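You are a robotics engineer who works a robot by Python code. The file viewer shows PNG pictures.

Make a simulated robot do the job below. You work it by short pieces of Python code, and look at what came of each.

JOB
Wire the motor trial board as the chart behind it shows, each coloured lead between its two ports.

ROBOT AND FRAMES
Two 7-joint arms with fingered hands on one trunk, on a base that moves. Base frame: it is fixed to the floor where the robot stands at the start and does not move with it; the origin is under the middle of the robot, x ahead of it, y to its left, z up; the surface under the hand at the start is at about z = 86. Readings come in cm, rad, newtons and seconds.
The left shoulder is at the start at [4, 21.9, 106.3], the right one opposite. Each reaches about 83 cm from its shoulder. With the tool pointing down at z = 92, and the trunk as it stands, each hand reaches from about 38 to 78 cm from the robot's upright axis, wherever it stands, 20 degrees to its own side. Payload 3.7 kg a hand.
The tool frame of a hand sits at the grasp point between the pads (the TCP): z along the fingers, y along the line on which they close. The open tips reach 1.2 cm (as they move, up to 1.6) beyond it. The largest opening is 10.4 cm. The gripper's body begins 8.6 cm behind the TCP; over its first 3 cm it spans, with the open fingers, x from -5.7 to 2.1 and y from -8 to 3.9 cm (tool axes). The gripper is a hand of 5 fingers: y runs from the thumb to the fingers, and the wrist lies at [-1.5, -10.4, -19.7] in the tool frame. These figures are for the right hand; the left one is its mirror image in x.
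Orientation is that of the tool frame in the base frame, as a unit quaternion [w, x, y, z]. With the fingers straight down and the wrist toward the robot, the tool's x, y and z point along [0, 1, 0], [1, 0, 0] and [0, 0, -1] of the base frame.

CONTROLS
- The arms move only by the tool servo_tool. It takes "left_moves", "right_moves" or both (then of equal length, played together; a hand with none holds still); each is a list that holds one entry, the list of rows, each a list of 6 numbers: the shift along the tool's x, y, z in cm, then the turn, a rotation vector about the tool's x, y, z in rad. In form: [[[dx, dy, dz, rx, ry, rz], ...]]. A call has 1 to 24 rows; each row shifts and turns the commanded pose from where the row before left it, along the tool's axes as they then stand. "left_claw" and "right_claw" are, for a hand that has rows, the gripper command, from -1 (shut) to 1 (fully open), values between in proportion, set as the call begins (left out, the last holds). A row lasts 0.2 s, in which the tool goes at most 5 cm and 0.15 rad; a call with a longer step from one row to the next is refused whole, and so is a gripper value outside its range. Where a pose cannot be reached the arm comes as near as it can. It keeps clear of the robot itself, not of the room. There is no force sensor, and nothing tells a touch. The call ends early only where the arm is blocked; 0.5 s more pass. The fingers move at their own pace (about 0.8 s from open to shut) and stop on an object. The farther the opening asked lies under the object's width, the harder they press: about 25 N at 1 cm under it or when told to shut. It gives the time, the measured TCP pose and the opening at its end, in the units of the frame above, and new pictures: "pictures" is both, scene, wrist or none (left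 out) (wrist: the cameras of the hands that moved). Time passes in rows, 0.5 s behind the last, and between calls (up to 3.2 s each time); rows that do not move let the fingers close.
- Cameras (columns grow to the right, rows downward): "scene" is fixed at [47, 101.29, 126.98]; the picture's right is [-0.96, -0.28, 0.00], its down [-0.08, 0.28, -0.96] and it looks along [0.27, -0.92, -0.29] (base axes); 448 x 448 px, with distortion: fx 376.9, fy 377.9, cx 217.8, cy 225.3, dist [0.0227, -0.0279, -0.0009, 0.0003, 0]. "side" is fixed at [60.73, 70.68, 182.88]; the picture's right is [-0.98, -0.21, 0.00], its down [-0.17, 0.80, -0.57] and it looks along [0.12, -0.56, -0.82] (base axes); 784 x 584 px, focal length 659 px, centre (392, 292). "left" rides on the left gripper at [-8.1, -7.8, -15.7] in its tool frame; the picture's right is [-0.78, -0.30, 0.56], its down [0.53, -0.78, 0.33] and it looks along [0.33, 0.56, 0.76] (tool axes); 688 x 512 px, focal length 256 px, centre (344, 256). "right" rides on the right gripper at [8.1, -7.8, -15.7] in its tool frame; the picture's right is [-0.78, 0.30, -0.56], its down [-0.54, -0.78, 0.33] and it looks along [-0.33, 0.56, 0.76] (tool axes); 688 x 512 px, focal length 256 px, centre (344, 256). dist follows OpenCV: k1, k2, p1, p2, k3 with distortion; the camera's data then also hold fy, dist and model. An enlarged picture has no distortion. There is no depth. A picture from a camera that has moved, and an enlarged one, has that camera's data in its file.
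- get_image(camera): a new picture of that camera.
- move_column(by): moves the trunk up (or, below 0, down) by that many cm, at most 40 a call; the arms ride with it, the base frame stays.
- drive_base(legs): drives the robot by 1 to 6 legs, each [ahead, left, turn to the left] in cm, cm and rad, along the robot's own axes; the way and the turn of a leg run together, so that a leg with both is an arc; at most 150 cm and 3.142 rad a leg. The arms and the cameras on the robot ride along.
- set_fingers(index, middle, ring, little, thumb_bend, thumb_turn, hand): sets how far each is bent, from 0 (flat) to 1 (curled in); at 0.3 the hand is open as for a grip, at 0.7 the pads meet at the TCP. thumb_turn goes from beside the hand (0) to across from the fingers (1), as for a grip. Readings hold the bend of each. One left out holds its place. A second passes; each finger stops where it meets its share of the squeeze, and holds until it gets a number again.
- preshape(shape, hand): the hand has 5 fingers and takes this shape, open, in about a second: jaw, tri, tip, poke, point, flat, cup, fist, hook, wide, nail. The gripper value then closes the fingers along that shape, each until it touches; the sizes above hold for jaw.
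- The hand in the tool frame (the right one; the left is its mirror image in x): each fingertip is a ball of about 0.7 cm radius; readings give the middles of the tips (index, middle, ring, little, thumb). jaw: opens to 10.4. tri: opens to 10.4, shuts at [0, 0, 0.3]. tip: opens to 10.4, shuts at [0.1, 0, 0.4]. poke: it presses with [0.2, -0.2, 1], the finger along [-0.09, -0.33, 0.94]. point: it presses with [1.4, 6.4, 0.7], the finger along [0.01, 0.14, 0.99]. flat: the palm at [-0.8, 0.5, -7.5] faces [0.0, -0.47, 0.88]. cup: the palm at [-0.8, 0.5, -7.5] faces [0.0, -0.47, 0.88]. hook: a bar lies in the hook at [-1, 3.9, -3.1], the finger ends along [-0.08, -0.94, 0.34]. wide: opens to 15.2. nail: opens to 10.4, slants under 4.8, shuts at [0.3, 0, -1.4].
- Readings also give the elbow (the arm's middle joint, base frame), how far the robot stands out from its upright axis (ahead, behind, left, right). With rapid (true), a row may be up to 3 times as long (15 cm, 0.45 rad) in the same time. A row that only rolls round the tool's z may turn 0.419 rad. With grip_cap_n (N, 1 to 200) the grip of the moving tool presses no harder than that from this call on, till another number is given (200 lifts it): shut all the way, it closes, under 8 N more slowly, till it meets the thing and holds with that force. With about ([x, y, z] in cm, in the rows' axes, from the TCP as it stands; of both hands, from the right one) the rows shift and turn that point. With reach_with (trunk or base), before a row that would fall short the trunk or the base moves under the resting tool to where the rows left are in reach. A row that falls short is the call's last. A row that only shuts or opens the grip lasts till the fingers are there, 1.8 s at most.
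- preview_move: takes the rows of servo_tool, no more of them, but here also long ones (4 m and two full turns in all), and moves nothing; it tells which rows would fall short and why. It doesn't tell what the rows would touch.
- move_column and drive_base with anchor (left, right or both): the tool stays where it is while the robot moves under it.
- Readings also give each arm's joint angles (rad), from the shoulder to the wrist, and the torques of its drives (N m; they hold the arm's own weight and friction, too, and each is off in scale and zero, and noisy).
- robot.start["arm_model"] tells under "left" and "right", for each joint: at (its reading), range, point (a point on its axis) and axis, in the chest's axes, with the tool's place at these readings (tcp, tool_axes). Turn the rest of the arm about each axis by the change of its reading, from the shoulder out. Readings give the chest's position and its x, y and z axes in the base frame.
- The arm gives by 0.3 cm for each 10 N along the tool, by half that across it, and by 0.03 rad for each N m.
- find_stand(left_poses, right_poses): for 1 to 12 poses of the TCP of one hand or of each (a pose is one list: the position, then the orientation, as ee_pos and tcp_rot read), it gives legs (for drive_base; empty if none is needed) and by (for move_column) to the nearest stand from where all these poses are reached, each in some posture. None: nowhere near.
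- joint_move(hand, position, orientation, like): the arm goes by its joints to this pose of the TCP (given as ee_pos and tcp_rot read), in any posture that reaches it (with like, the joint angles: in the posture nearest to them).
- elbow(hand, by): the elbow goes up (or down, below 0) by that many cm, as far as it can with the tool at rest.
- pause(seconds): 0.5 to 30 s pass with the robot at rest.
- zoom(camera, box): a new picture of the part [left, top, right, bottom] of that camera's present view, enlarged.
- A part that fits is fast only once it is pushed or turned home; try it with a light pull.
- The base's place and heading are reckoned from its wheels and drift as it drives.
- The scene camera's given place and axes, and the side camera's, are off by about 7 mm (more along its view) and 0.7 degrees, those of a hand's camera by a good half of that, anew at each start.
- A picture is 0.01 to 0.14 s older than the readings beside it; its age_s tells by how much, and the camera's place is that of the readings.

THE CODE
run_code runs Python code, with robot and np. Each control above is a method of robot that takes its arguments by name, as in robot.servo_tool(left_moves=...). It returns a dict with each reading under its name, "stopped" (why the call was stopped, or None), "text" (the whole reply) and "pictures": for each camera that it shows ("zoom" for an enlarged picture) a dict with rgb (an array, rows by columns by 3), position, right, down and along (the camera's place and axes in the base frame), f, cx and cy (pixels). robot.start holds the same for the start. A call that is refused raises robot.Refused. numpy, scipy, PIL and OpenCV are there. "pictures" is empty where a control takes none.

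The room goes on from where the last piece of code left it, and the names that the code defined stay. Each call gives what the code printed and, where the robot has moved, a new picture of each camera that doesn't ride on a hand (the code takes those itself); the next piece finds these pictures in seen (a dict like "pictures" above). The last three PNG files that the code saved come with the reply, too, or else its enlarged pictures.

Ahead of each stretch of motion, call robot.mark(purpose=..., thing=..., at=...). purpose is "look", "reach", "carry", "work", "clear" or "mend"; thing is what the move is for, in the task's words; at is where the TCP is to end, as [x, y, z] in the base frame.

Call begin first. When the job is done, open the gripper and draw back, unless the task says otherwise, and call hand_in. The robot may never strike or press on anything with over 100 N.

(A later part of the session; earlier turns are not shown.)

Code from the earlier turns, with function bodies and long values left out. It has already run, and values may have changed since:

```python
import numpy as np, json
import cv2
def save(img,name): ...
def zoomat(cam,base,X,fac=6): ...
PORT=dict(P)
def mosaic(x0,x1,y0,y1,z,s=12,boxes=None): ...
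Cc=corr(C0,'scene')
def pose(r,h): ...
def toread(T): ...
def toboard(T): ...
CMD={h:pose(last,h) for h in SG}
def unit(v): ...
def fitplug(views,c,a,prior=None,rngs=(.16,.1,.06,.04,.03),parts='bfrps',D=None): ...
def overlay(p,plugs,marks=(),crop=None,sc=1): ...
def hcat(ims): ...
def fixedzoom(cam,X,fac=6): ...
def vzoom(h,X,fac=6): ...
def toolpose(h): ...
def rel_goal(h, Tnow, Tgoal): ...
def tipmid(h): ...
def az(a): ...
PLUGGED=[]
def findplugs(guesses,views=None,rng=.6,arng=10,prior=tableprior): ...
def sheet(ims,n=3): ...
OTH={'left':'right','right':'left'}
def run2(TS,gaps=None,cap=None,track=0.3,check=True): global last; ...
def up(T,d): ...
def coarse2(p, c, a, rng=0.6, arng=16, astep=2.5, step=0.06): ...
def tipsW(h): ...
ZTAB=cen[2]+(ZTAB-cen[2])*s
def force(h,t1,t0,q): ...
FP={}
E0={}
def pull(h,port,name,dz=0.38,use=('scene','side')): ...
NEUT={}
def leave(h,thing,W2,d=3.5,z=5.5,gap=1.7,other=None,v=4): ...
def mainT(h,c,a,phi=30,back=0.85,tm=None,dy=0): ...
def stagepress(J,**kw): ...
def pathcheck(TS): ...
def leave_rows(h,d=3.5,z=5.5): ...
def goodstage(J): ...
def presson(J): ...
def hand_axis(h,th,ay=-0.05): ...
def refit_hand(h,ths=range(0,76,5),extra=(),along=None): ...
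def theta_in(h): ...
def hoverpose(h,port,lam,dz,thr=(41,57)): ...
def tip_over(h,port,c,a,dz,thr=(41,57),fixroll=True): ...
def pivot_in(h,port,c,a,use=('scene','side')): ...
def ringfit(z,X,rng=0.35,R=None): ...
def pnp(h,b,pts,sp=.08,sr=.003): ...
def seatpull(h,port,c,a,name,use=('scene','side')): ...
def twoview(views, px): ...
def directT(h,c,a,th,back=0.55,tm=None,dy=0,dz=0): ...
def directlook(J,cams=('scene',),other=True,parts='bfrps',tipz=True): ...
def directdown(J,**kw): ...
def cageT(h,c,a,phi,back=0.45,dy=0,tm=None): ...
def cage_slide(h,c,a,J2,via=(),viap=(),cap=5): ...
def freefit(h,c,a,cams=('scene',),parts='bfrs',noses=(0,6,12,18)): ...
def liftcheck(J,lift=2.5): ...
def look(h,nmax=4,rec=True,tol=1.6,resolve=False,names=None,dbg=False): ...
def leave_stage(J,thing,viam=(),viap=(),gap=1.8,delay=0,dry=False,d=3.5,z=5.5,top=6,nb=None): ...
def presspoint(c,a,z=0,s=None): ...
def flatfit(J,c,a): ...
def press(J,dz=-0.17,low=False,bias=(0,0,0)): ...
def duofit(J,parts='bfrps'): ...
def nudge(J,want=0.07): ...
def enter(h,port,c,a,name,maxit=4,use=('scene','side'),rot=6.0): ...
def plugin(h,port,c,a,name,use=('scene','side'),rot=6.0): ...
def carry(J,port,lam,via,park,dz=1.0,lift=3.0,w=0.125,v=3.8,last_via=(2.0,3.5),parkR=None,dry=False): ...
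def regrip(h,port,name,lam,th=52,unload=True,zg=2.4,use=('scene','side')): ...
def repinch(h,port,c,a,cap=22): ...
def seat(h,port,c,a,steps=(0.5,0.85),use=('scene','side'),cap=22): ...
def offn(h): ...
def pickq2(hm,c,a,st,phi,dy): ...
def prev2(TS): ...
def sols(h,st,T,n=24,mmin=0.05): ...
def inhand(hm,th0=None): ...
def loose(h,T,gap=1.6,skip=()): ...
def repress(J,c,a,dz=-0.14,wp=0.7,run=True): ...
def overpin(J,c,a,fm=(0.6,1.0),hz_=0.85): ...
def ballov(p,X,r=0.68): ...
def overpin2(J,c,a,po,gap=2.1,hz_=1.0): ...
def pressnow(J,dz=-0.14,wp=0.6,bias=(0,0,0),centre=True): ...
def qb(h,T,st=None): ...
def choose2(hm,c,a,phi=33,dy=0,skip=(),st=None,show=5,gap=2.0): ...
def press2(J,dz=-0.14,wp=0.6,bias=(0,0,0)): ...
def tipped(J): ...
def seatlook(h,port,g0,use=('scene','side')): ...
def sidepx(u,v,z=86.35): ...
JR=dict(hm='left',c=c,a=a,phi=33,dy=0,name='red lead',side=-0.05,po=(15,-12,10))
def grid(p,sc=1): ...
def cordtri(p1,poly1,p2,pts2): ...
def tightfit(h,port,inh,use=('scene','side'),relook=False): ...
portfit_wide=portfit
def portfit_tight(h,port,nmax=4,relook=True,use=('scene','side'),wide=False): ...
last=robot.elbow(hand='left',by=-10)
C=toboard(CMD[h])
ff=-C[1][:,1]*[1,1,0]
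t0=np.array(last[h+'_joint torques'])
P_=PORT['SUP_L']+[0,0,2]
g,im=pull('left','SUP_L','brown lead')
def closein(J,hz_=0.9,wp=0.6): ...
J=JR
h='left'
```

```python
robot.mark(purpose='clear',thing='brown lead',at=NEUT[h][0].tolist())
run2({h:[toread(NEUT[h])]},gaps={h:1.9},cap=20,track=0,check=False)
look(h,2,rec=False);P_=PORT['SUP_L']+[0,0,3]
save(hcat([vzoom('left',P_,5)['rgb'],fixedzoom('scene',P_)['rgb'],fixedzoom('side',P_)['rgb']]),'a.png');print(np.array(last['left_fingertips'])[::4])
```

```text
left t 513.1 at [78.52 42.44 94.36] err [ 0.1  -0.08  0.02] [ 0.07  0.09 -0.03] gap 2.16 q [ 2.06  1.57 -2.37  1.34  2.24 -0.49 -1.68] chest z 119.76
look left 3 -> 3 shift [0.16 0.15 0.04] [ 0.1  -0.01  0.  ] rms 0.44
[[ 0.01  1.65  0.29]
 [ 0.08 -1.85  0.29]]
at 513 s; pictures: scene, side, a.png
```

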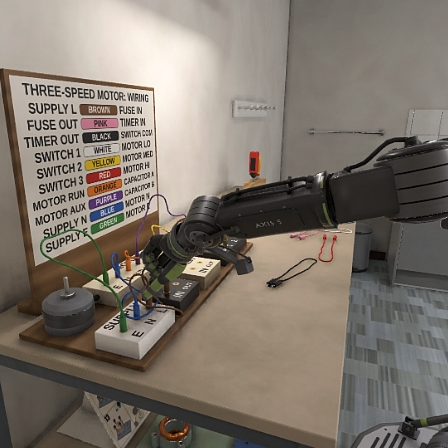

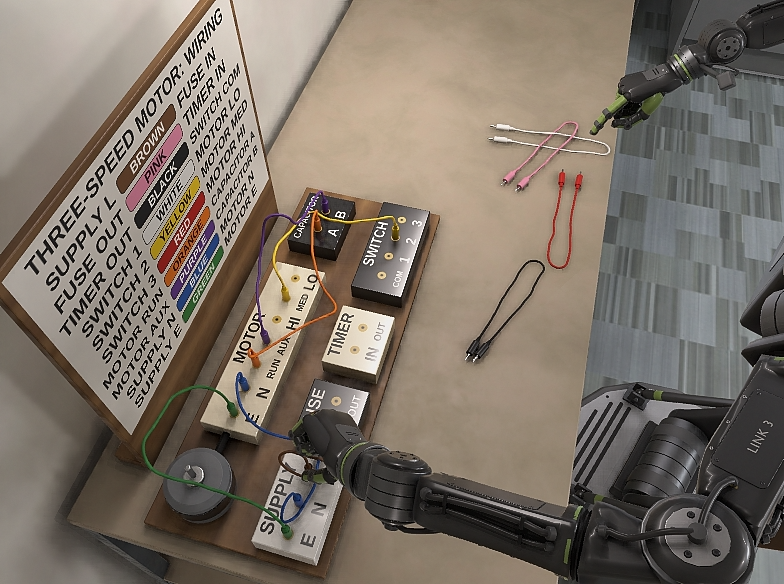

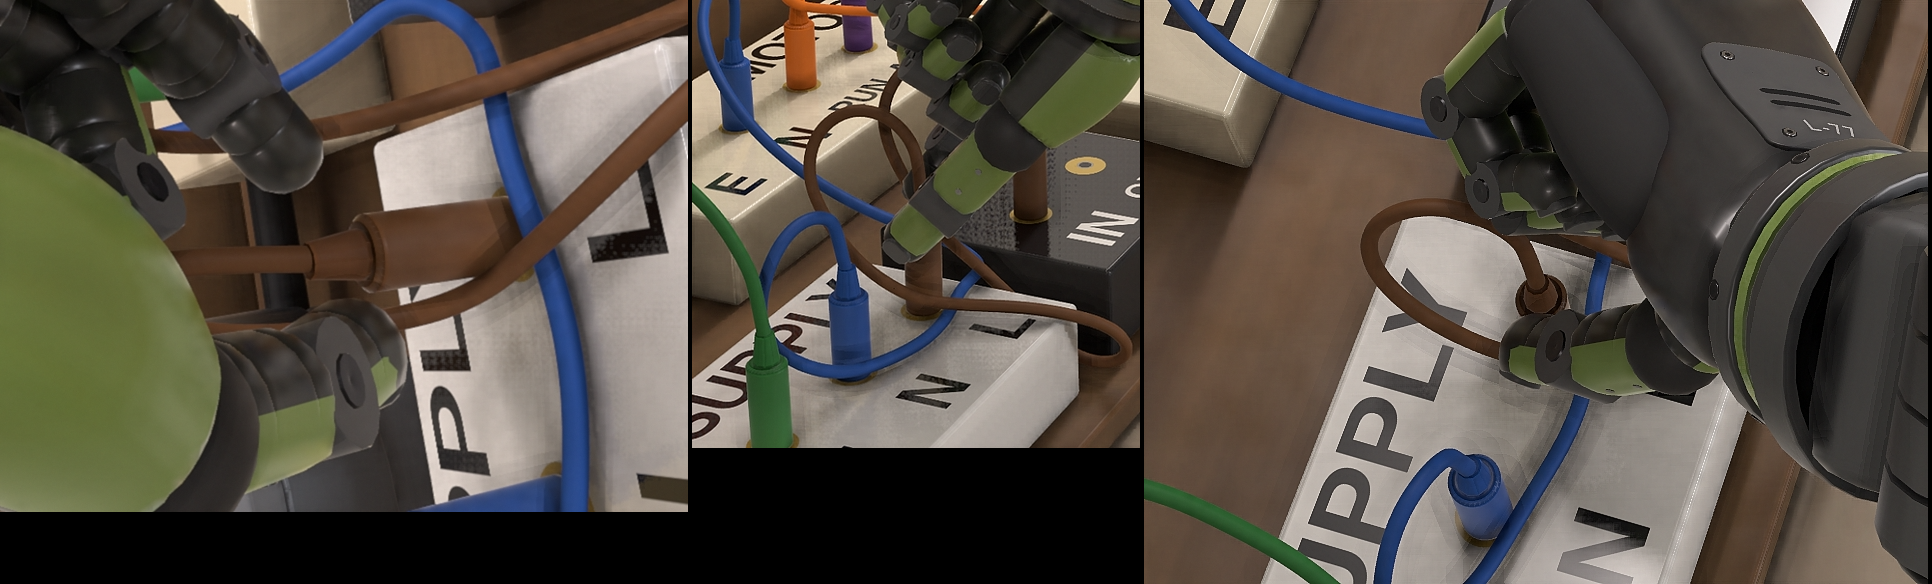

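```python
ok=leave_stage(J,'brown lead',viam=[((64,25,102),0.3),((50,-14,98),0.8)],gap=1.9,delay=10)
print(ok and goodstage(J))
```

```text
hands apart min [7.7 1.9] at [22 23] room {'left': ((0.45, 'ttip', 'plug SUP_L'), 0), 'right': ((3.44, 'iDIP', 'table'), 23)}
left t 519.1 at [ 44.47 -25.96  89.17] err [-0.02  0.13  0.17] [ 0.13 -0.08  0.11] gap 2.15 q [ 1.31  0.09 -1.81  1.8   0.39 -1.37  2.46] chest z 119.83
right t 519.1 at [ 38.69 -31.89  87.04] err [0.17 0.05 0.05] [-0.12 -0.11 -0.1 ] gap 9.58 q [ 1.51  1.28 -2.08  2.04  1.23 -0.21  0.27] chest z 119.83
look right 0 -> 0 shift [0.08 0.07 0.04] [0. 0. 0.] rms 0.00
look left 2 -> 2 shift [0.12 0.06 0.03] [-0.05  0.07 -0.01] rms 0.22
left [ 44.27 -27.62  86.28] -95.6 [0.67]
right [ 44.35 -27.58  86.28] -92.8 [0.54]
True
at 519 s; pictures: scene, side, a.png
```

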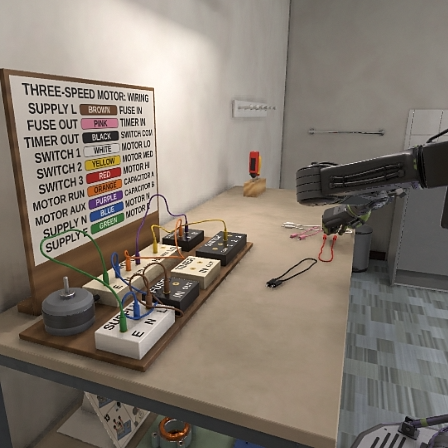

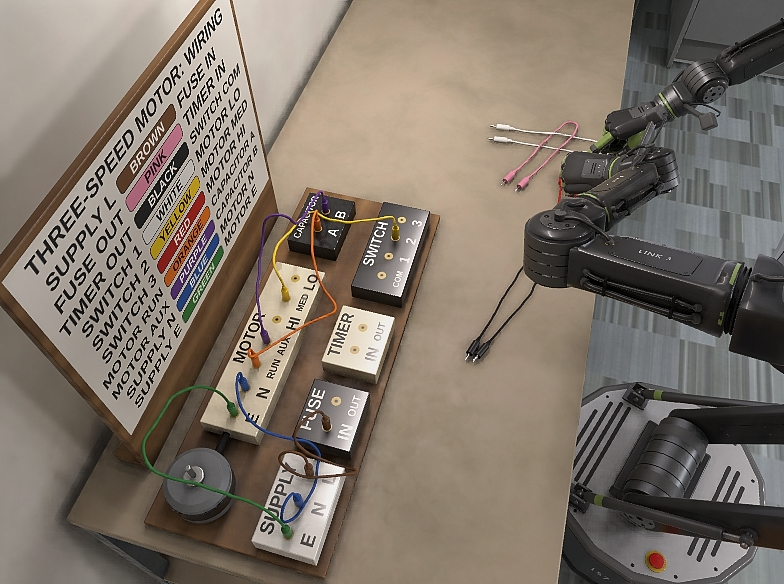

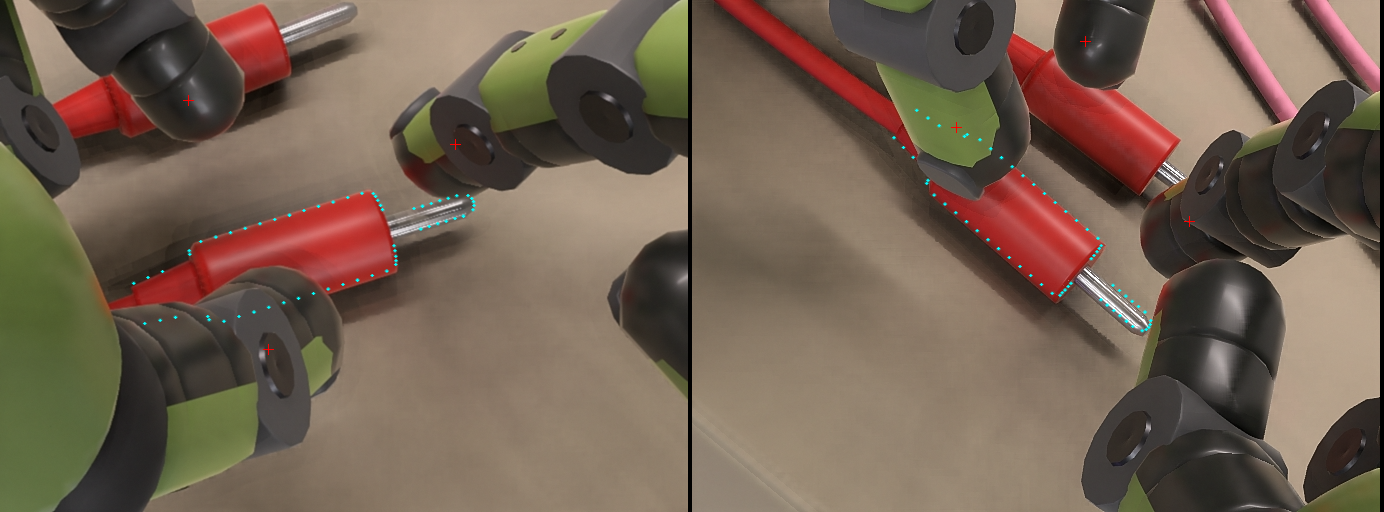

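```python
J['c'][2]=86.35;flatfit(J,np.array([44.27,-27.6,86.35]),J['a'])
if closein(J):
    im0=cv2.imread('a.png')[...,::-1];pressnow(J,wp=0.5);print(tipped(J));save(sheet([im0,cv2.imread('a.png')[:512,:,::-1]],1),'a.png')
```

```text
left [ 44.22 -27.6   86.35] -96.7 [0.59]
right [ 44.2  -27.58  86.35] -94.2 [0.67]
left t 520.1 at [ 44.54 -26.43  87.23] err [ 0.06 -0.07 -0.05] [-0.14 -0.01  0.17] gap 2.15 q [ 1.25  0.08 -1.84  1.74  0.33 -1.31  2.47] chest z 120.71
right t 520.1 at [ 38.69 -32.27  86.04] err [ 0.14 -0.19 -0.14] [ 0.07 -0.04 -0.14] gap 9.58 q [ 1.45  1.25 -2.07  2.    1.19 -0.17  0.29] chest z 120.71
look right 0 -> 0 shift [0.08 0.07 0.04] [0. 0. 0.] rms 0.00
look left 1 -> 1 shift [0.07 0.17 0.01] [-0.07  0.08  0.21] rms 0.67
left [ 44.29 -27.73  86.36] -94.7 [0.59]
right [ 44.03 -27.53  86.35] -93.5 [0.66]
press point - tip [array([ 0.19, -0.15, -0.77]), array([-0.02,  0.05, -0.77])]
presser by [ 0.09 -0.05 -0.91] main by [ 0.07  0.04 -0.08]
right t 521.4 at [ 38.71 -32.13  85.28] err [0.07 0.   0.01] [ 0.09 -0.23  0.02] gap 9.58 q [ 1.42  1.25 -2.06  1.98  1.17 -0.15  0.3 ] chest z 120.72
look right 0 -> 0 shift [0.08 0.07 0.04] [0. 0. 0.] rms 0.00
look left 1 -> 1 shift [0.07 0.16 0.01] [-0.07  0.08  0.21] rms 0.65
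plug [ 44.46 -27.98  86.72] az -100.4 [0.7] | axis - tips [ 0.34 -0.08  0.06] along 0.72 yaw -3.7 presser [-0.03 -0.09  0.81]
[ 44.5  -28.    86.58] az -103.7 nose 10.7 [0.59 0.41] axis-tips [ 0.43 -0.08 -0.15] along 0.73
False
at 521 s; pictures: scene, side, a.png
```

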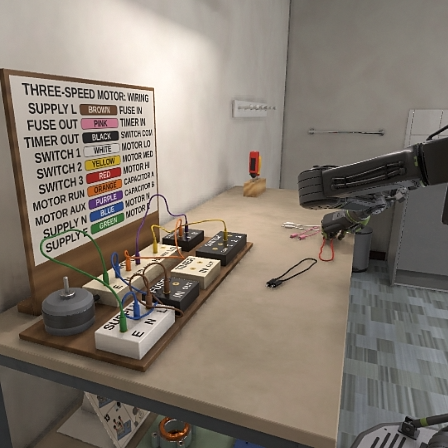

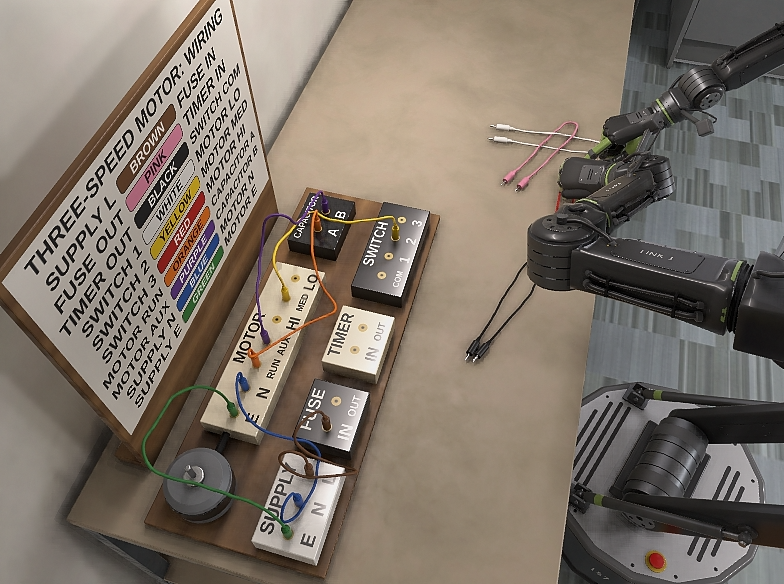

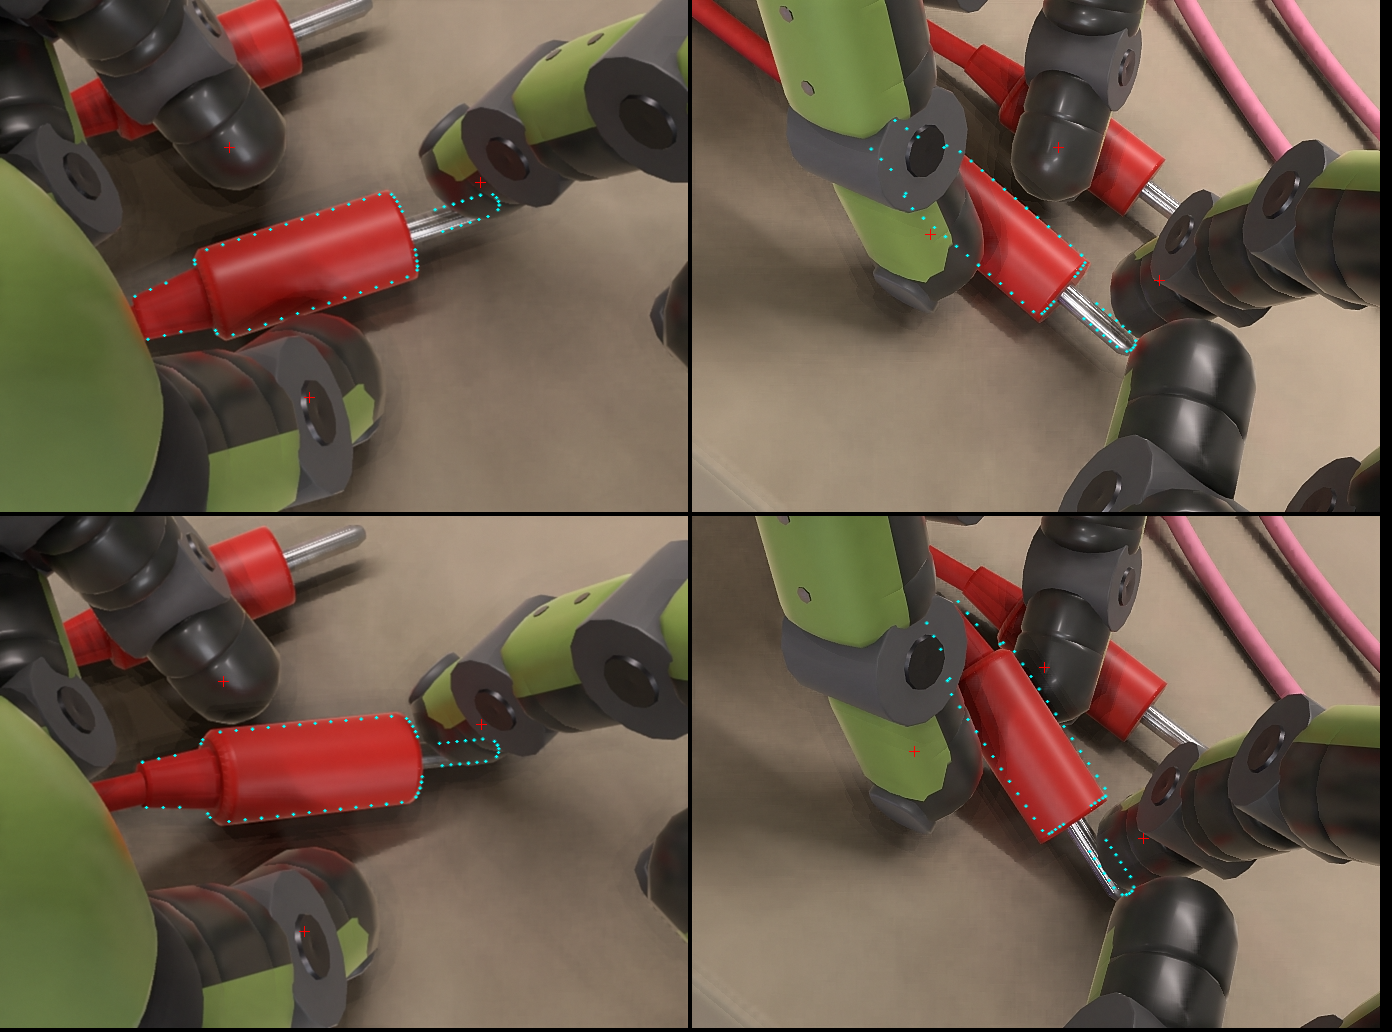

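```python
def twoeye(J):
    hm=J['hm'];hp=OTH[hm];c,a=J['tilt'];ns=[];ims=[];fs=[]
    for k in (hm,hp):
        z=vzoom(k,c+a*.5,6);cc,aa=coarse2(z,c,a,.45,10);d=unit(c-z['position'])
        cc,aa,inl=fitplug([z],cc,aa,rngs=(.1,.06,.04,.03),prior=lambda x,y:[(x-c)@d/0.1,(y-a)@d/0.08]);ns.append(unit(np.cross(cc-z['position'],aa)));ims.append(overlay(z,[(cc,aa)]));fs.append((cc,aa,inl,z['position']))
    a2=unit(np.cross(*ns));a2*=np.sign(a2@a);nose=-np.degrees(np.arcsin(a2[2]))
    t=np.radians(nose);z0=ZTAB+0.56*np.cos(t)+1.35*np.sin(t);cc,_,_,o=fs[0];d=unit(cc-o);cc=o+d*(z0-o[2])/d[2]
    T=toolpose(hm);e=cc-(T[0]+T[1]@tipmid(hm));print('nose %.1f az %.1f'%(nose,az(a2)),[f[2] for f in fs],'planes %.0f deg apart'%np.degrees(np.arccos(abs(ns[0]@ns[1]))),'axis - tips',e-(e@a2)*a2,'along %.2f'%(e@a2))
    save(hcat(ims),'a.png');return nose,e-(e@a2)*a2
twoeye(J)
```

```text
nose 16.6 az -100.7 [array([0.54]), array([0.62])] planes 24 deg apart axis - tips [ 0.33 -0.08  0.06] along 0.71
at 521 s; pictures: a.png
```

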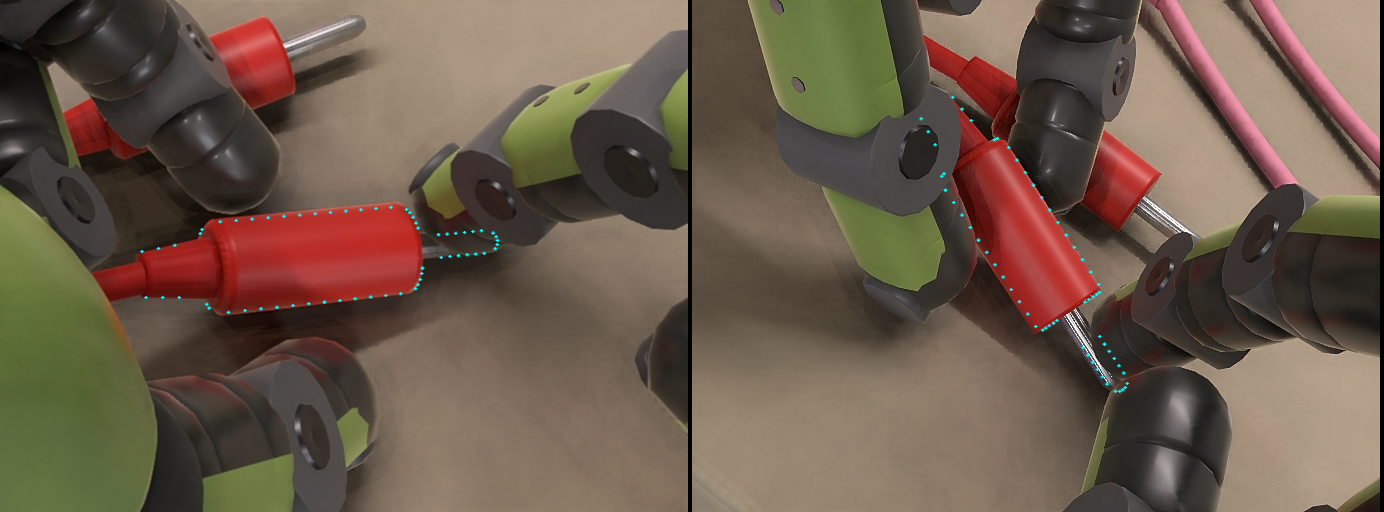

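```python
def pinch2(J,off,cap=20):
    hm=J['hm'];d=off*[.65,.65,0]*(np.linalg.norm(off[:2])>0.2);C=up(toboard(CMD[hm]),d)
    robot.mark(purpose='reach',thing=J['name'],at=C[0].tolist())
    run2({hm:[toread(C)]*2},gaps={hm:0},cap=cap,track=0,check=False);f=np.array(last[hm+'_fingertips']);print('tips',f[0],f[4],'apart %.2f'%np.linalg.norm(f[0]-f[4]))
    return np.linalg.norm(f[0]-f[4])>1.8
if pinch2(J,J['off']):
    ok,im=liftcheck(J);print(ok);save(im,'a.png')
```

```text
left t 522.4 at [ 44.9  -26.47  87.21] err [ 0.2  -0.06 -0.07] [-0.14 -0.01  0.17] gap 0.8 q [ 1.25  0.08 -1.84  1.74  0.33 -1.31  2.47] chest z 120.71
tips [-0.12  1.1   0.35] [ 0.02 -1.1   0.37] apart 2.20
left t 524.4 at [ 44.65 -26.58  89.93] err [-0.05 -0.17  0.15] [-0.14 -0.01  0.17] gap 0.67 q [ 1.27  0.09 -1.8   1.77  0.36 -1.34  2.44] chest z 121.28
right t 524.4 at [ 36.56 -32.8   89.11] err [ 0.02 -0.17 -0.16] [ 0.07 -0.06 -0.05] gap 0.0 q [ 1.55  1.36 -2.13  2.08  1.38 -0.21  0.09] chest z 121.28
tips [-0.23  1.    0.42] [-0.05 -1.03  0.2 ] apart 2.05
in hand [-0.49  0.06  0.63] [-0.61 -0.13  0.78] th 52 along 0.45 [0.67]
True
at 525 s; pictures: scene, side, a.png
```

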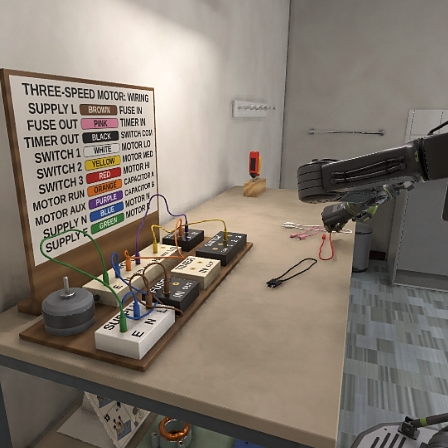

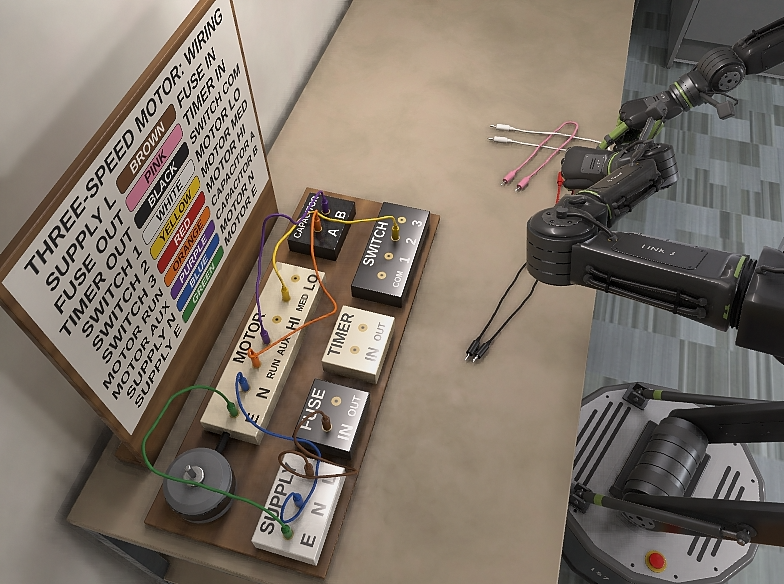

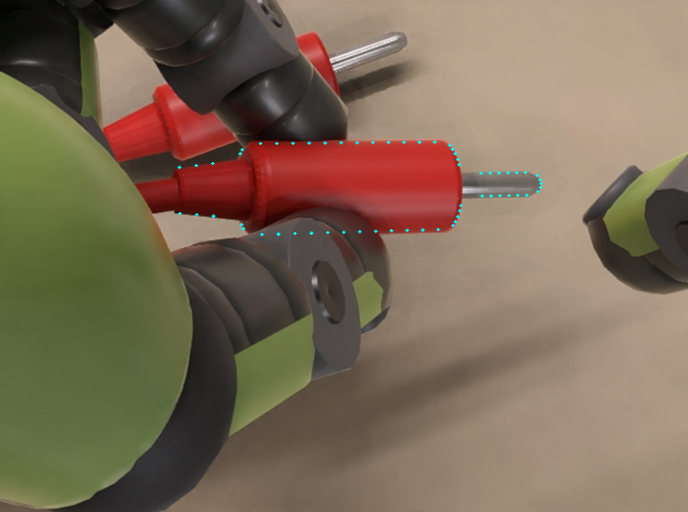

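```python
portfit=portfit_wide
if carry(J,'SW_3',186,via=[((47,-19,100),0.25),((55,-9,101),0.55),((66,-7,99.5),0.85)],park=[5,-3,6]):
    c,a,im=portfit('left','SW_3');save(im,'a.png');print(offn('left'))
```

```text
clear at seat [(0.91, 'ttip', 'SW_3'), (1.25, 'itip', 'SW_3'), (1.27, 'tIP', 'plug SW_2')] q 1.03
rows 17
  hands apart min [8.8 2.9] at [0 0] room {'left': ((1.61, 'ttip', 'plug SW_2'), 16), 'right': ((6.82, 'iDIP', 'table'), 0)}
left t 528.5 at [75.46 -6.17 94.91] err [-0.12 -0.02 -0.03] [ 0.16 -0.13  0.01] gap 0.67 q [ 1.75  0.63 -2.22  1.56  0.46 -0.38  0.68] chest z 121.29
right t 528.5 at [ 41.5  -35.55  95.22] err [-0.06  0.04 -0.05] [ 0.06 -0.07  0.11] gap 0.0 q [ 1.62  1.3  -1.95  1.96  1.76 -0.41 -0.16] chest z 121.29
tips [-0.23  1.    0.42] [-0.05 -1.03  0.2 ] apart 2.05
look left 2 -> 2 shift [0.05 0.05 0.01] [ 0.12  0.02 -0.07] rms 0.45
in hand [-0.49  0.07  0.63] [-0.63 -0.14  0.77] th 51 off [-0.07  0.15 -0.03] along 0.45 [0.69 0.75 0.62] 
 tip-port [-0.32 -0.    0.87] axis [-0.02  0.04 -1.  ]
-0.06958242642804167
at 528 s; pictures: scene, side, a.png
```

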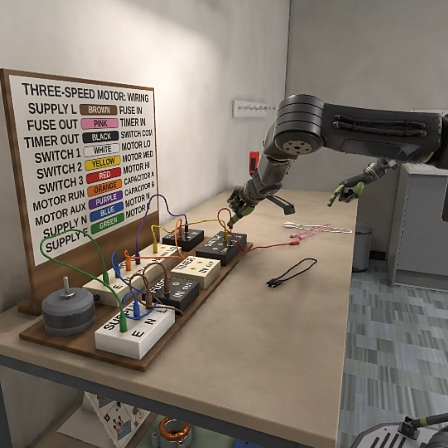

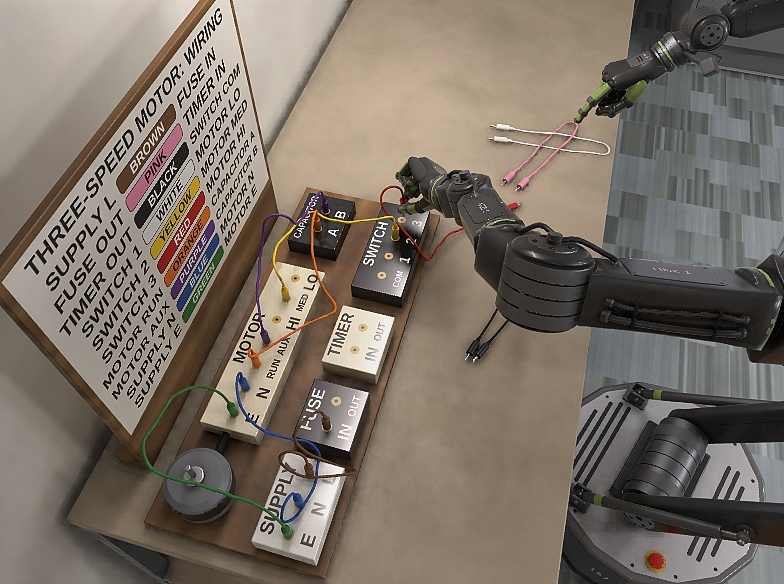

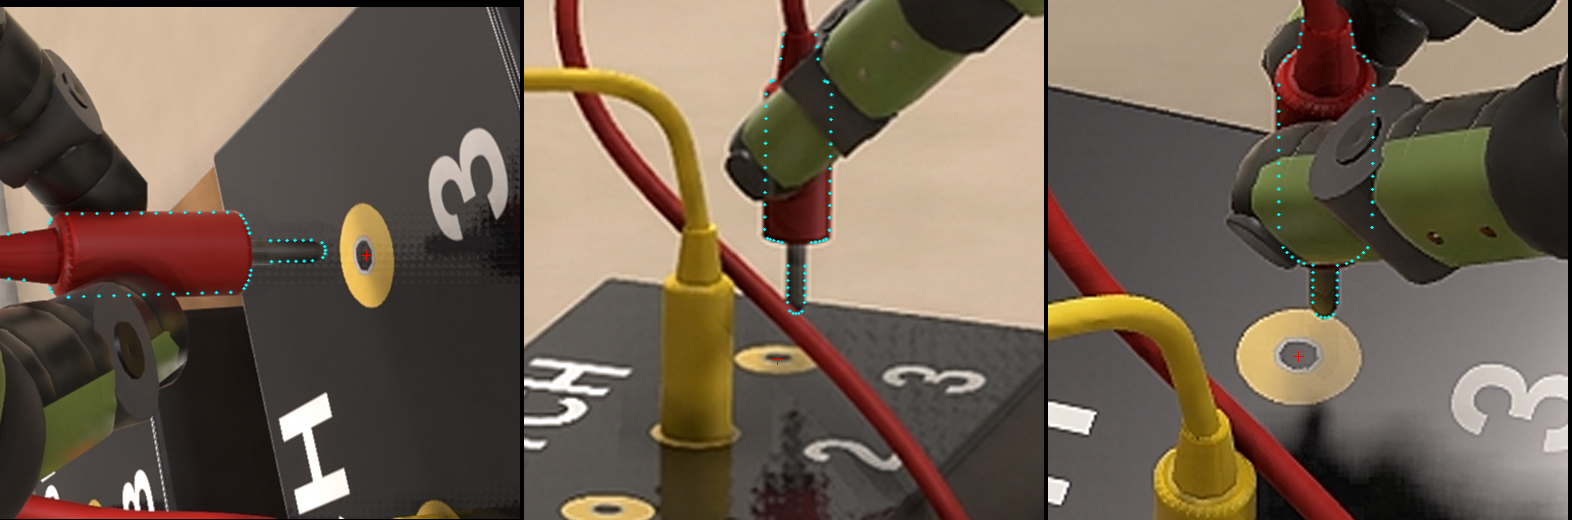

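```python
ok,c,a=plugin('left','SW_3',c,a,'red lead')
```

```text
left t 529.1 at [75.73 -6.3  94.33] err [-0.13 -0.15  0.07] [ 0.11 -0.09  0.01] gap 0.67 q [ 1.73  0.62 -2.21  1.54  0.44 -0.37  0.68] chest z 121.29
look left 1 -> 2 shift [-0.    0.07  0.09] [ 0.15  0.02 -0.05] rms 0.55
in hand [-0.5   0.06  0.6 ] [-0.62 -0.14  0.77] th 51 off [-0.09  0.14 -0.05] along 0.44 [0.75 0.75 0.64] 
 tip-port [ 0.02 -0.07  0.18] axis [-0.02  0.04 -1.  ]
left t 529.9 at [75.94 -6.13 93.71] err [ 0.1  -0.04  0.08] [-0.17 -0.21  0.15] gap 0.67 q [ 1.7   0.63 -2.19  1.53  0.42 -0.37  0.69] chest z 121.29
look left 1 -> 2 shift [0.02 0.09 0.05] [ 0.12  0.01 -0.03] rms 0.46
in hand [-0.49  0.09  0.59] [-0.65 -0.13  0.75] th 49 off [-0.08  0.16 -0.04] along 0.43 [0.7  0.7  0.66] 
 tip-port [ 0.   -0.01 -0.34] axis [-0.04  0.03 -1.  ]
left t 531.0 at [75.64 -6.2  92.86] err [-0.06 -0.33  0.79] [-0.36 -0.59  0.09] gap 0.58 q [ 1.66  0.64 -2.15  1.52  0.37 -0.37  0.69] chest z 121.28
look left 1 -> 2 shift [0.07 0.1  0.01] [ 0.14  0.   -0.05] rms 0.42
  gap 0.41 top leans [ 1.8 -2.4] [0.8  0.8  0.52] off [-0.15 -0.17 -0.  ] along 0.35 read-cmd [-0.06 -0.33  0.79] fgap 0.58 | others [(np.float64(0.41), np.float64(0.8)), (np.float64(-0.0), np.float64(0.7)), (np.float64(0.18), np.float64(0.55)), (np.float64(0.41), np.float64(0.75)), (np.float64(0.41), np.float64(0.8)), (np.float64(0.41), np.float64(0.77)), (np.float64(0.55), np.float64(0.39))]
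left t 531.8 at [75.5  -5.97 92.29] err [-0.08 -0.31  1.07] [-0.58 -0.75  0.03] gap 0.57 q [ 1.63  0.64 -2.13  1.51  0.35 -0.37  0.7 ] chest z 121.26
look left 1 -> 2 shift [0.01 0.06 0.17] [ 0.16 -0.01 -0.03] rms 0.61
  gap 0.01 top leans [ 1.3 -1.2] [0.77 0.75 0.45] off [-0.15 -0.16  0.  ] along 0.23 read-cmd [-0.08 -0.31  1.07] fgap 0.57 | others [(np.float64(0.01), np.float64(0.77)), (np.float64(0.01), np.float64(0.77)), (np.float64(0.01), np.float64(0.75)), (np.float64(0.16), np.float64(0.43)), (np.float64(0.26), np.float64(0.39)), (np.float64(0.55), np.float64(0.39)), (np.float64(0.83), np.float64(0.32))]
  force [-0.73 -2.09 17.28]
left t 532.6 at [75.71 -6.02 92.65] err [ 0.31 -0.09 -0.17] [-0.04  0.05  0.07] gap 0.59 q [ 1.66  0.64 -2.16  1.53  0.39 -0.38  0.68] chest z 121.33
look left 1 -> 2 shift [0.01 0.05 0.08] [ 0.15  0.   -0.04] rms 0.50
  gap -0.01 top leans [-0.7  0.7] [0.84 0.73 0.57] off [-0.04 -0.12  0.  ] along 0.41 read-cmd [ 0.31 -0.09 -0.17] fgap 0.59 | others [(np.float64(-0.0), np.float64(0.8)), (np.float64(-0.01), np.float64(0.84)), (np.float64(0.0), np.float64(0.75)), (np.float64(0.29), np.float64(0.45)), (np.float64(0.34), np.float64(0.36)), (np.float64(0.46), np.float64(0.36)), (np.float64(0.99), np.float64(0.3))]
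entered True gap -0.01 ['CAP_B', 'M_AUX', 'M_RUN', 'CAP_A', 'SUP_E', 'M_E', 'SW_2', 'M_MED', 'SUP_N', 'M_N', 'FUSE_IN', 'SUP_L', 'SW_3']
at 533 s; pictures: scene, side, a.png
```

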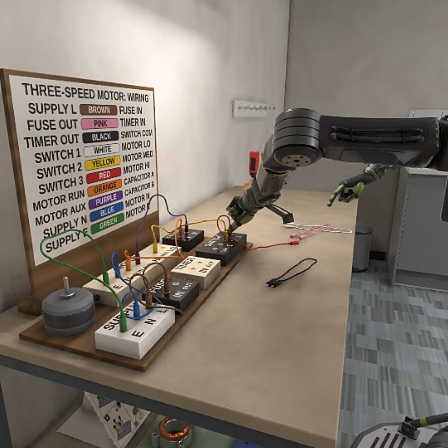

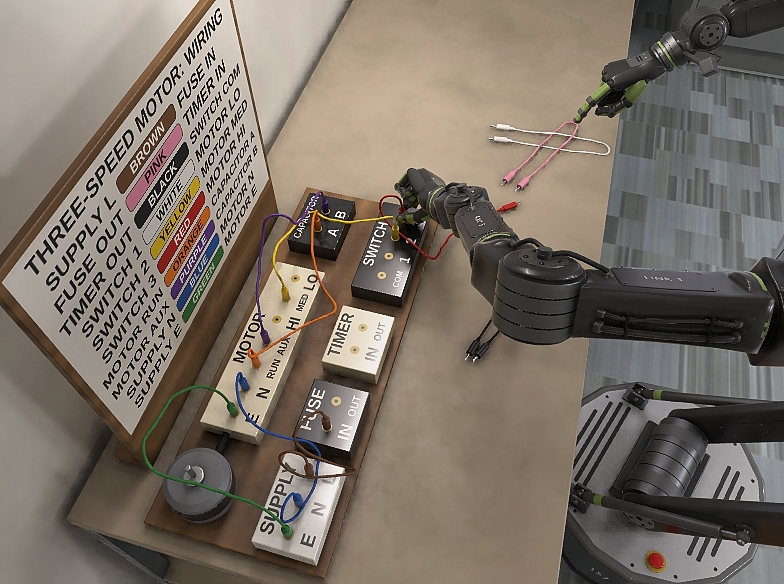

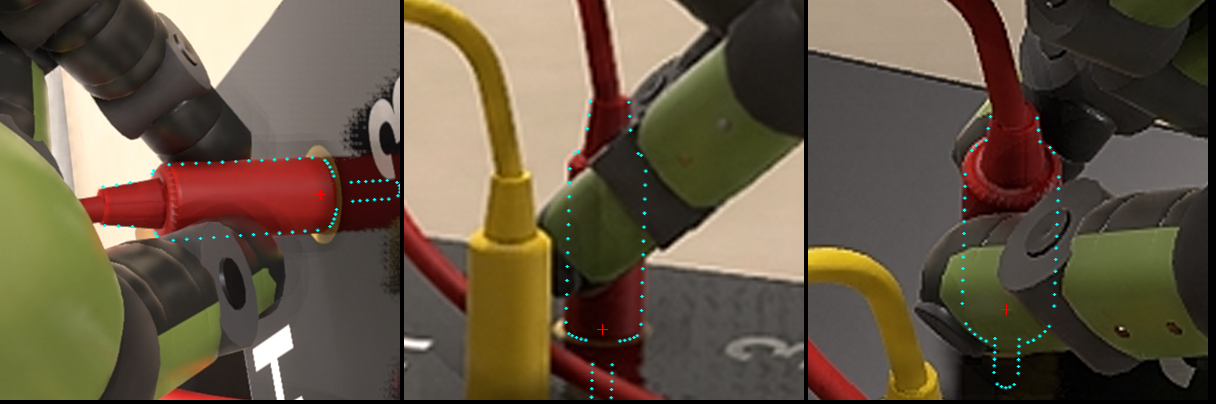

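```python
g=sidepx(510,207);print(g)
(r,),im=findplugs([(g[0],g[1],-140)],rng=1.2,arng=18);c,a=r;FP['red'][0]=r
FP['pink'],im2=findplugs([(57.7,-25.6,62),(54.8,-24.7,62)],rng=1.0,arng=12)
save(sheet([mosaic(42,85,-45,10,86.3,14),hcat([im,im2])],1),'a.png')
po=choose2('left',c,a,skip=('red',))
```

```text
[ 56.62 -17.91  86.35]
plug [ 56.72 -18.02  86.35] -141.4 [1.   0.98]
plug [ 57.7  -25.71  86.34] 62.0 [0.9  0.95]
plug [ 54.79 -24.69  86.34] 62.2 [0.93 0.93]
main q 0.95 [(1.45, 'iDIP', 'table')] [(3.2, 'itip', 'pink', 1)]
   (np.float64(1.66), (-30, -12, 0), 0.5, 1.51, 0.93)
   (np.float64(1.62), (-30, -4, 0), 0.55, 1.81, 0.93)
   (np.float64(1.59), (-15, -12, 0), 0.49, 1.51, 0.8)
   (np.float64(1.59), (-30, -4, 15), 0.5, 1.67, 0.93)
   (np.float64(1.59), (-45, -12, 0), 0.4, 1.51, 0.99)
at 533 s; pictures: a.png
```

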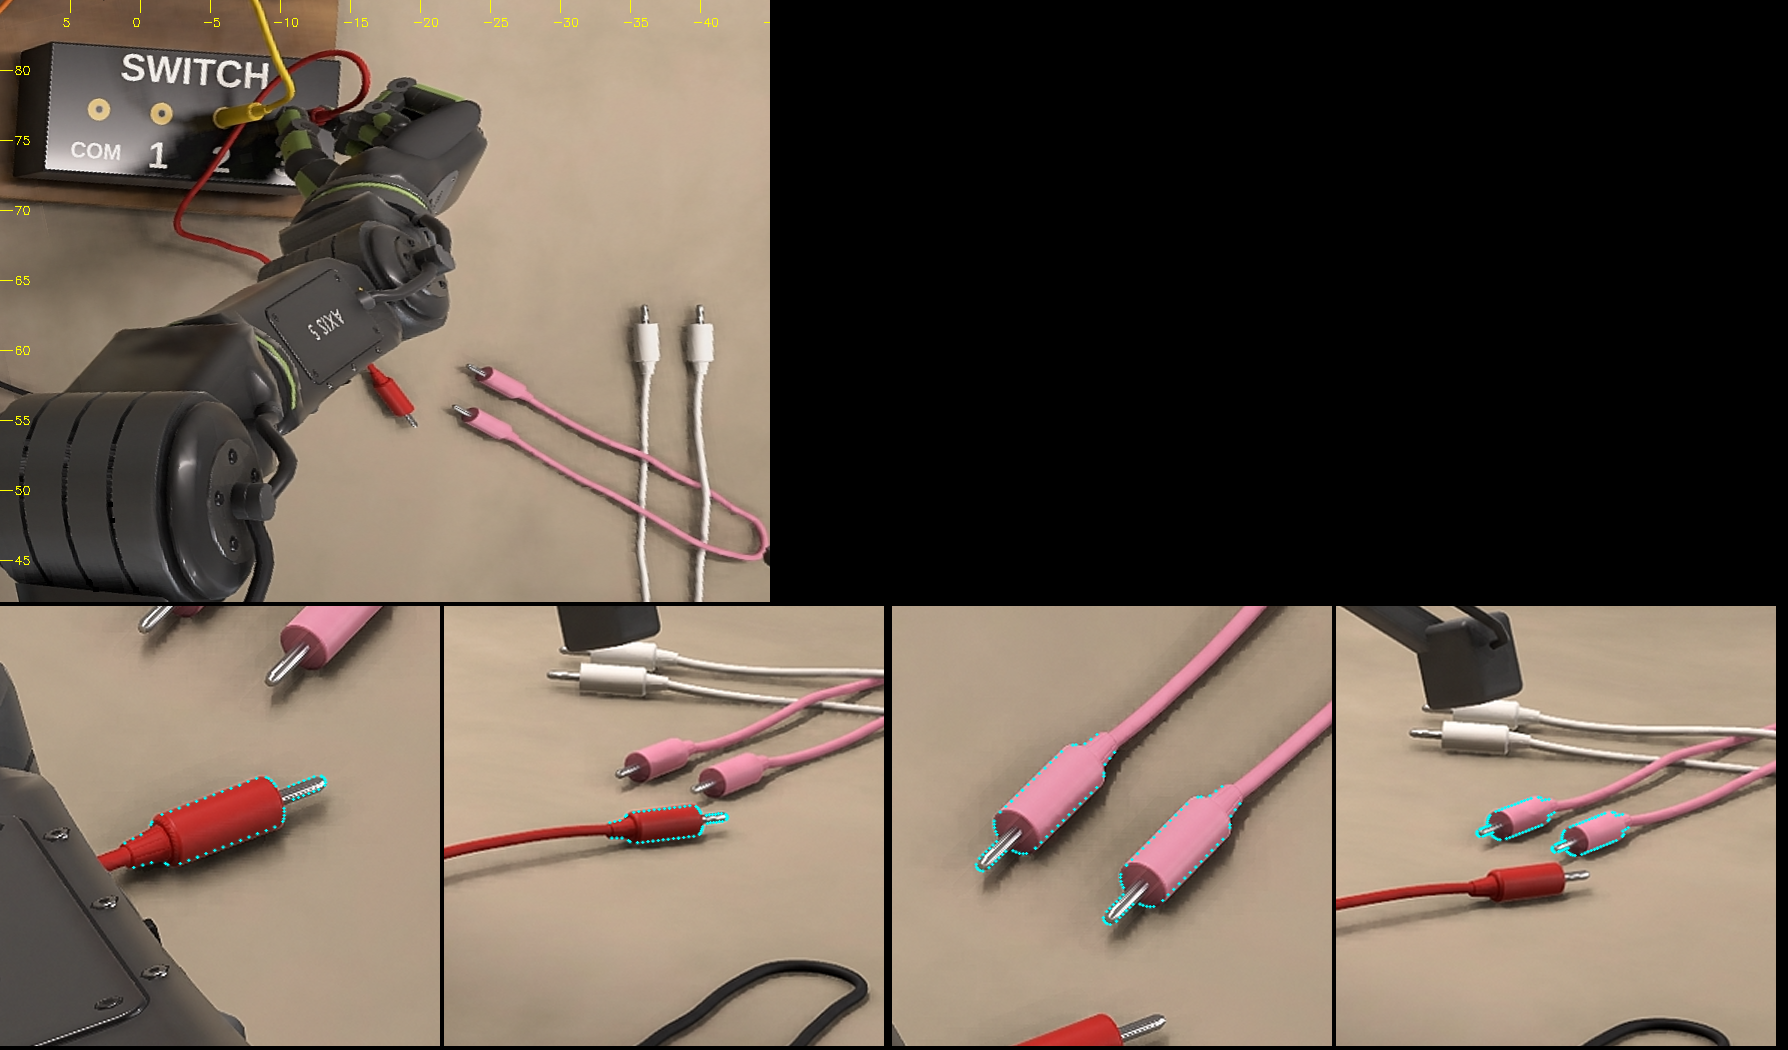

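```python
J=dict(hm='left',c=c,a=a,phi=33,dy=0,name='red lead',side=0.0,po=(-20,-12,0))
def autopick(J):
    if not closein(J): print('aim unclear');return False
    im0=cv2.imread('a.png')[...,::-1];pressnow(J,wp=0.55);im1=cv2.imread('a.png')[:512,:,::-1];nose,off=twoeye(J)
    good=(tipped(J) or nose>12.5) and -0.03<J['off'][2]<0.15 and np.linalg.norm(J['off'][:2])<0.4 and 0.3<J['along']<0.95
    ims=[im0,im1]
    if good and pinch2(J,J['off']):
        good,im=liftcheck(J);ims.append(im)
    else: good=False
    save(sheet(ims,1),'a.png');print('picked',good);return good
ok=leave_stage(J,'red lead',viam=[((63,-12,99),0.6)],gap=1.95)
if ok and goodstage(J): autopick(J)
```

```text
hands apart min [7.7 1.9] at [15 15] room {'left': ((0.03, 'itip', 'plug SW_3'), 0), 'right': ((3.21, 'mDIP', 'table'), 15)}
left t 537.0 at [ 57.67 -16.77  89.15] err [ 0.06 -0.02  0.15] [ 0.21 -0.12  0.11] gap 2.07 q [ 1.44  0.52 -1.93  1.46  1.79 -0.32  0.46] chest z 121.6
right t 537.0 at [ 49.   -17.9   87.34] err [0.11 0.03 0.14] [-0.27 -0.28  0.1 ] gap 0.0 q [ 1.21  0.52 -1.8   2.05  0.22 -1.43  1.7 ] chest z 121.6
look right 0 -> 0 shift [0.08 0.07 0.04] [0. 0. 0.] rms 0.00
look left 0 -> 0 shift [0.13 0.07 0.07] [0. 0. 0.] rms 0.00
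left [ 57.01 -18.25  86.35] -141.3 [0.61]
right [ 56.65 -18.14  86.35] -142.4 [0.69]
left t 539.0 at [ 57.67 -17.09  87.32] err [ 0.08 -0.08  0.08] [-0.16  0.06 -0.17] gap 2.04 q [ 1.41  0.5  -1.93  1.42  1.84 -0.3   0.39] chest z 121.3
right t 539.0 at [ 48.74 -18.09  86.53] err [-0.18 -0.06  0.11] [-0.19 -0.2   0.07] gap 0.0 q [ 1.19  0.52 -1.8   2.05  0.2  -1.42  1.71] chest z 121.3
look right 0 -> 0 shift [0.08 0.07 0.04] [0. 0. 0.] rms 0.00
look left 0 -> 0 shift [0.13 0.07 0.07] [0. 0. 0.] rms 0.00
left [ 56.93 -18.22  86.35] -141.3 [0.56]
right [ 56.92 -18.38  86.35] -139.2 [0.49]
press point - tip [array([ 0.21, -0.11, -1.05]), array([ 0.26, -0.34, -1.05])]
presser by [ 0.23 -0.24 -1.19] main by [-0.01  0.09 -0.05]
right t 540.3 at [ 49.12 -18.32  85.36] err [-0.04 -0.05  0.12] [-0.19 -0.2   0.07] gap 0.0 q [ 1.19  0.51 -1.83  2.01  0.19 -1.39  1.72] chest z 121.25
look right 0 -> 0 shift [0.08 0.07 0.04] [0. 0. 0.] rms 0.00
look left 0 -> 0 shift [0.13 0.07 0.07] [0. 0. 0.] rms 0.00
plug [ 56.79 -17.82  86.72] az -140.7 [0.73] | axis - tips [-0.3   0.38 -0.03] along 0.35 yaw 0.7 presser [ 0.17 -0.6   0.64]
[ 56.8  -17.83  86.67] az -142.4 nose 12.8 [0.7  0.55] axis-tips [-0.26  0.37 -0.09] along 0.37
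nose 1.1 az -148.4 [array([0.59]), array([0.62])] planes 31 deg apart axis - tips [-0.16  0.28 -0.46] along 0.43
picked False
at 540 s; pictures: scene, side, a.png
```

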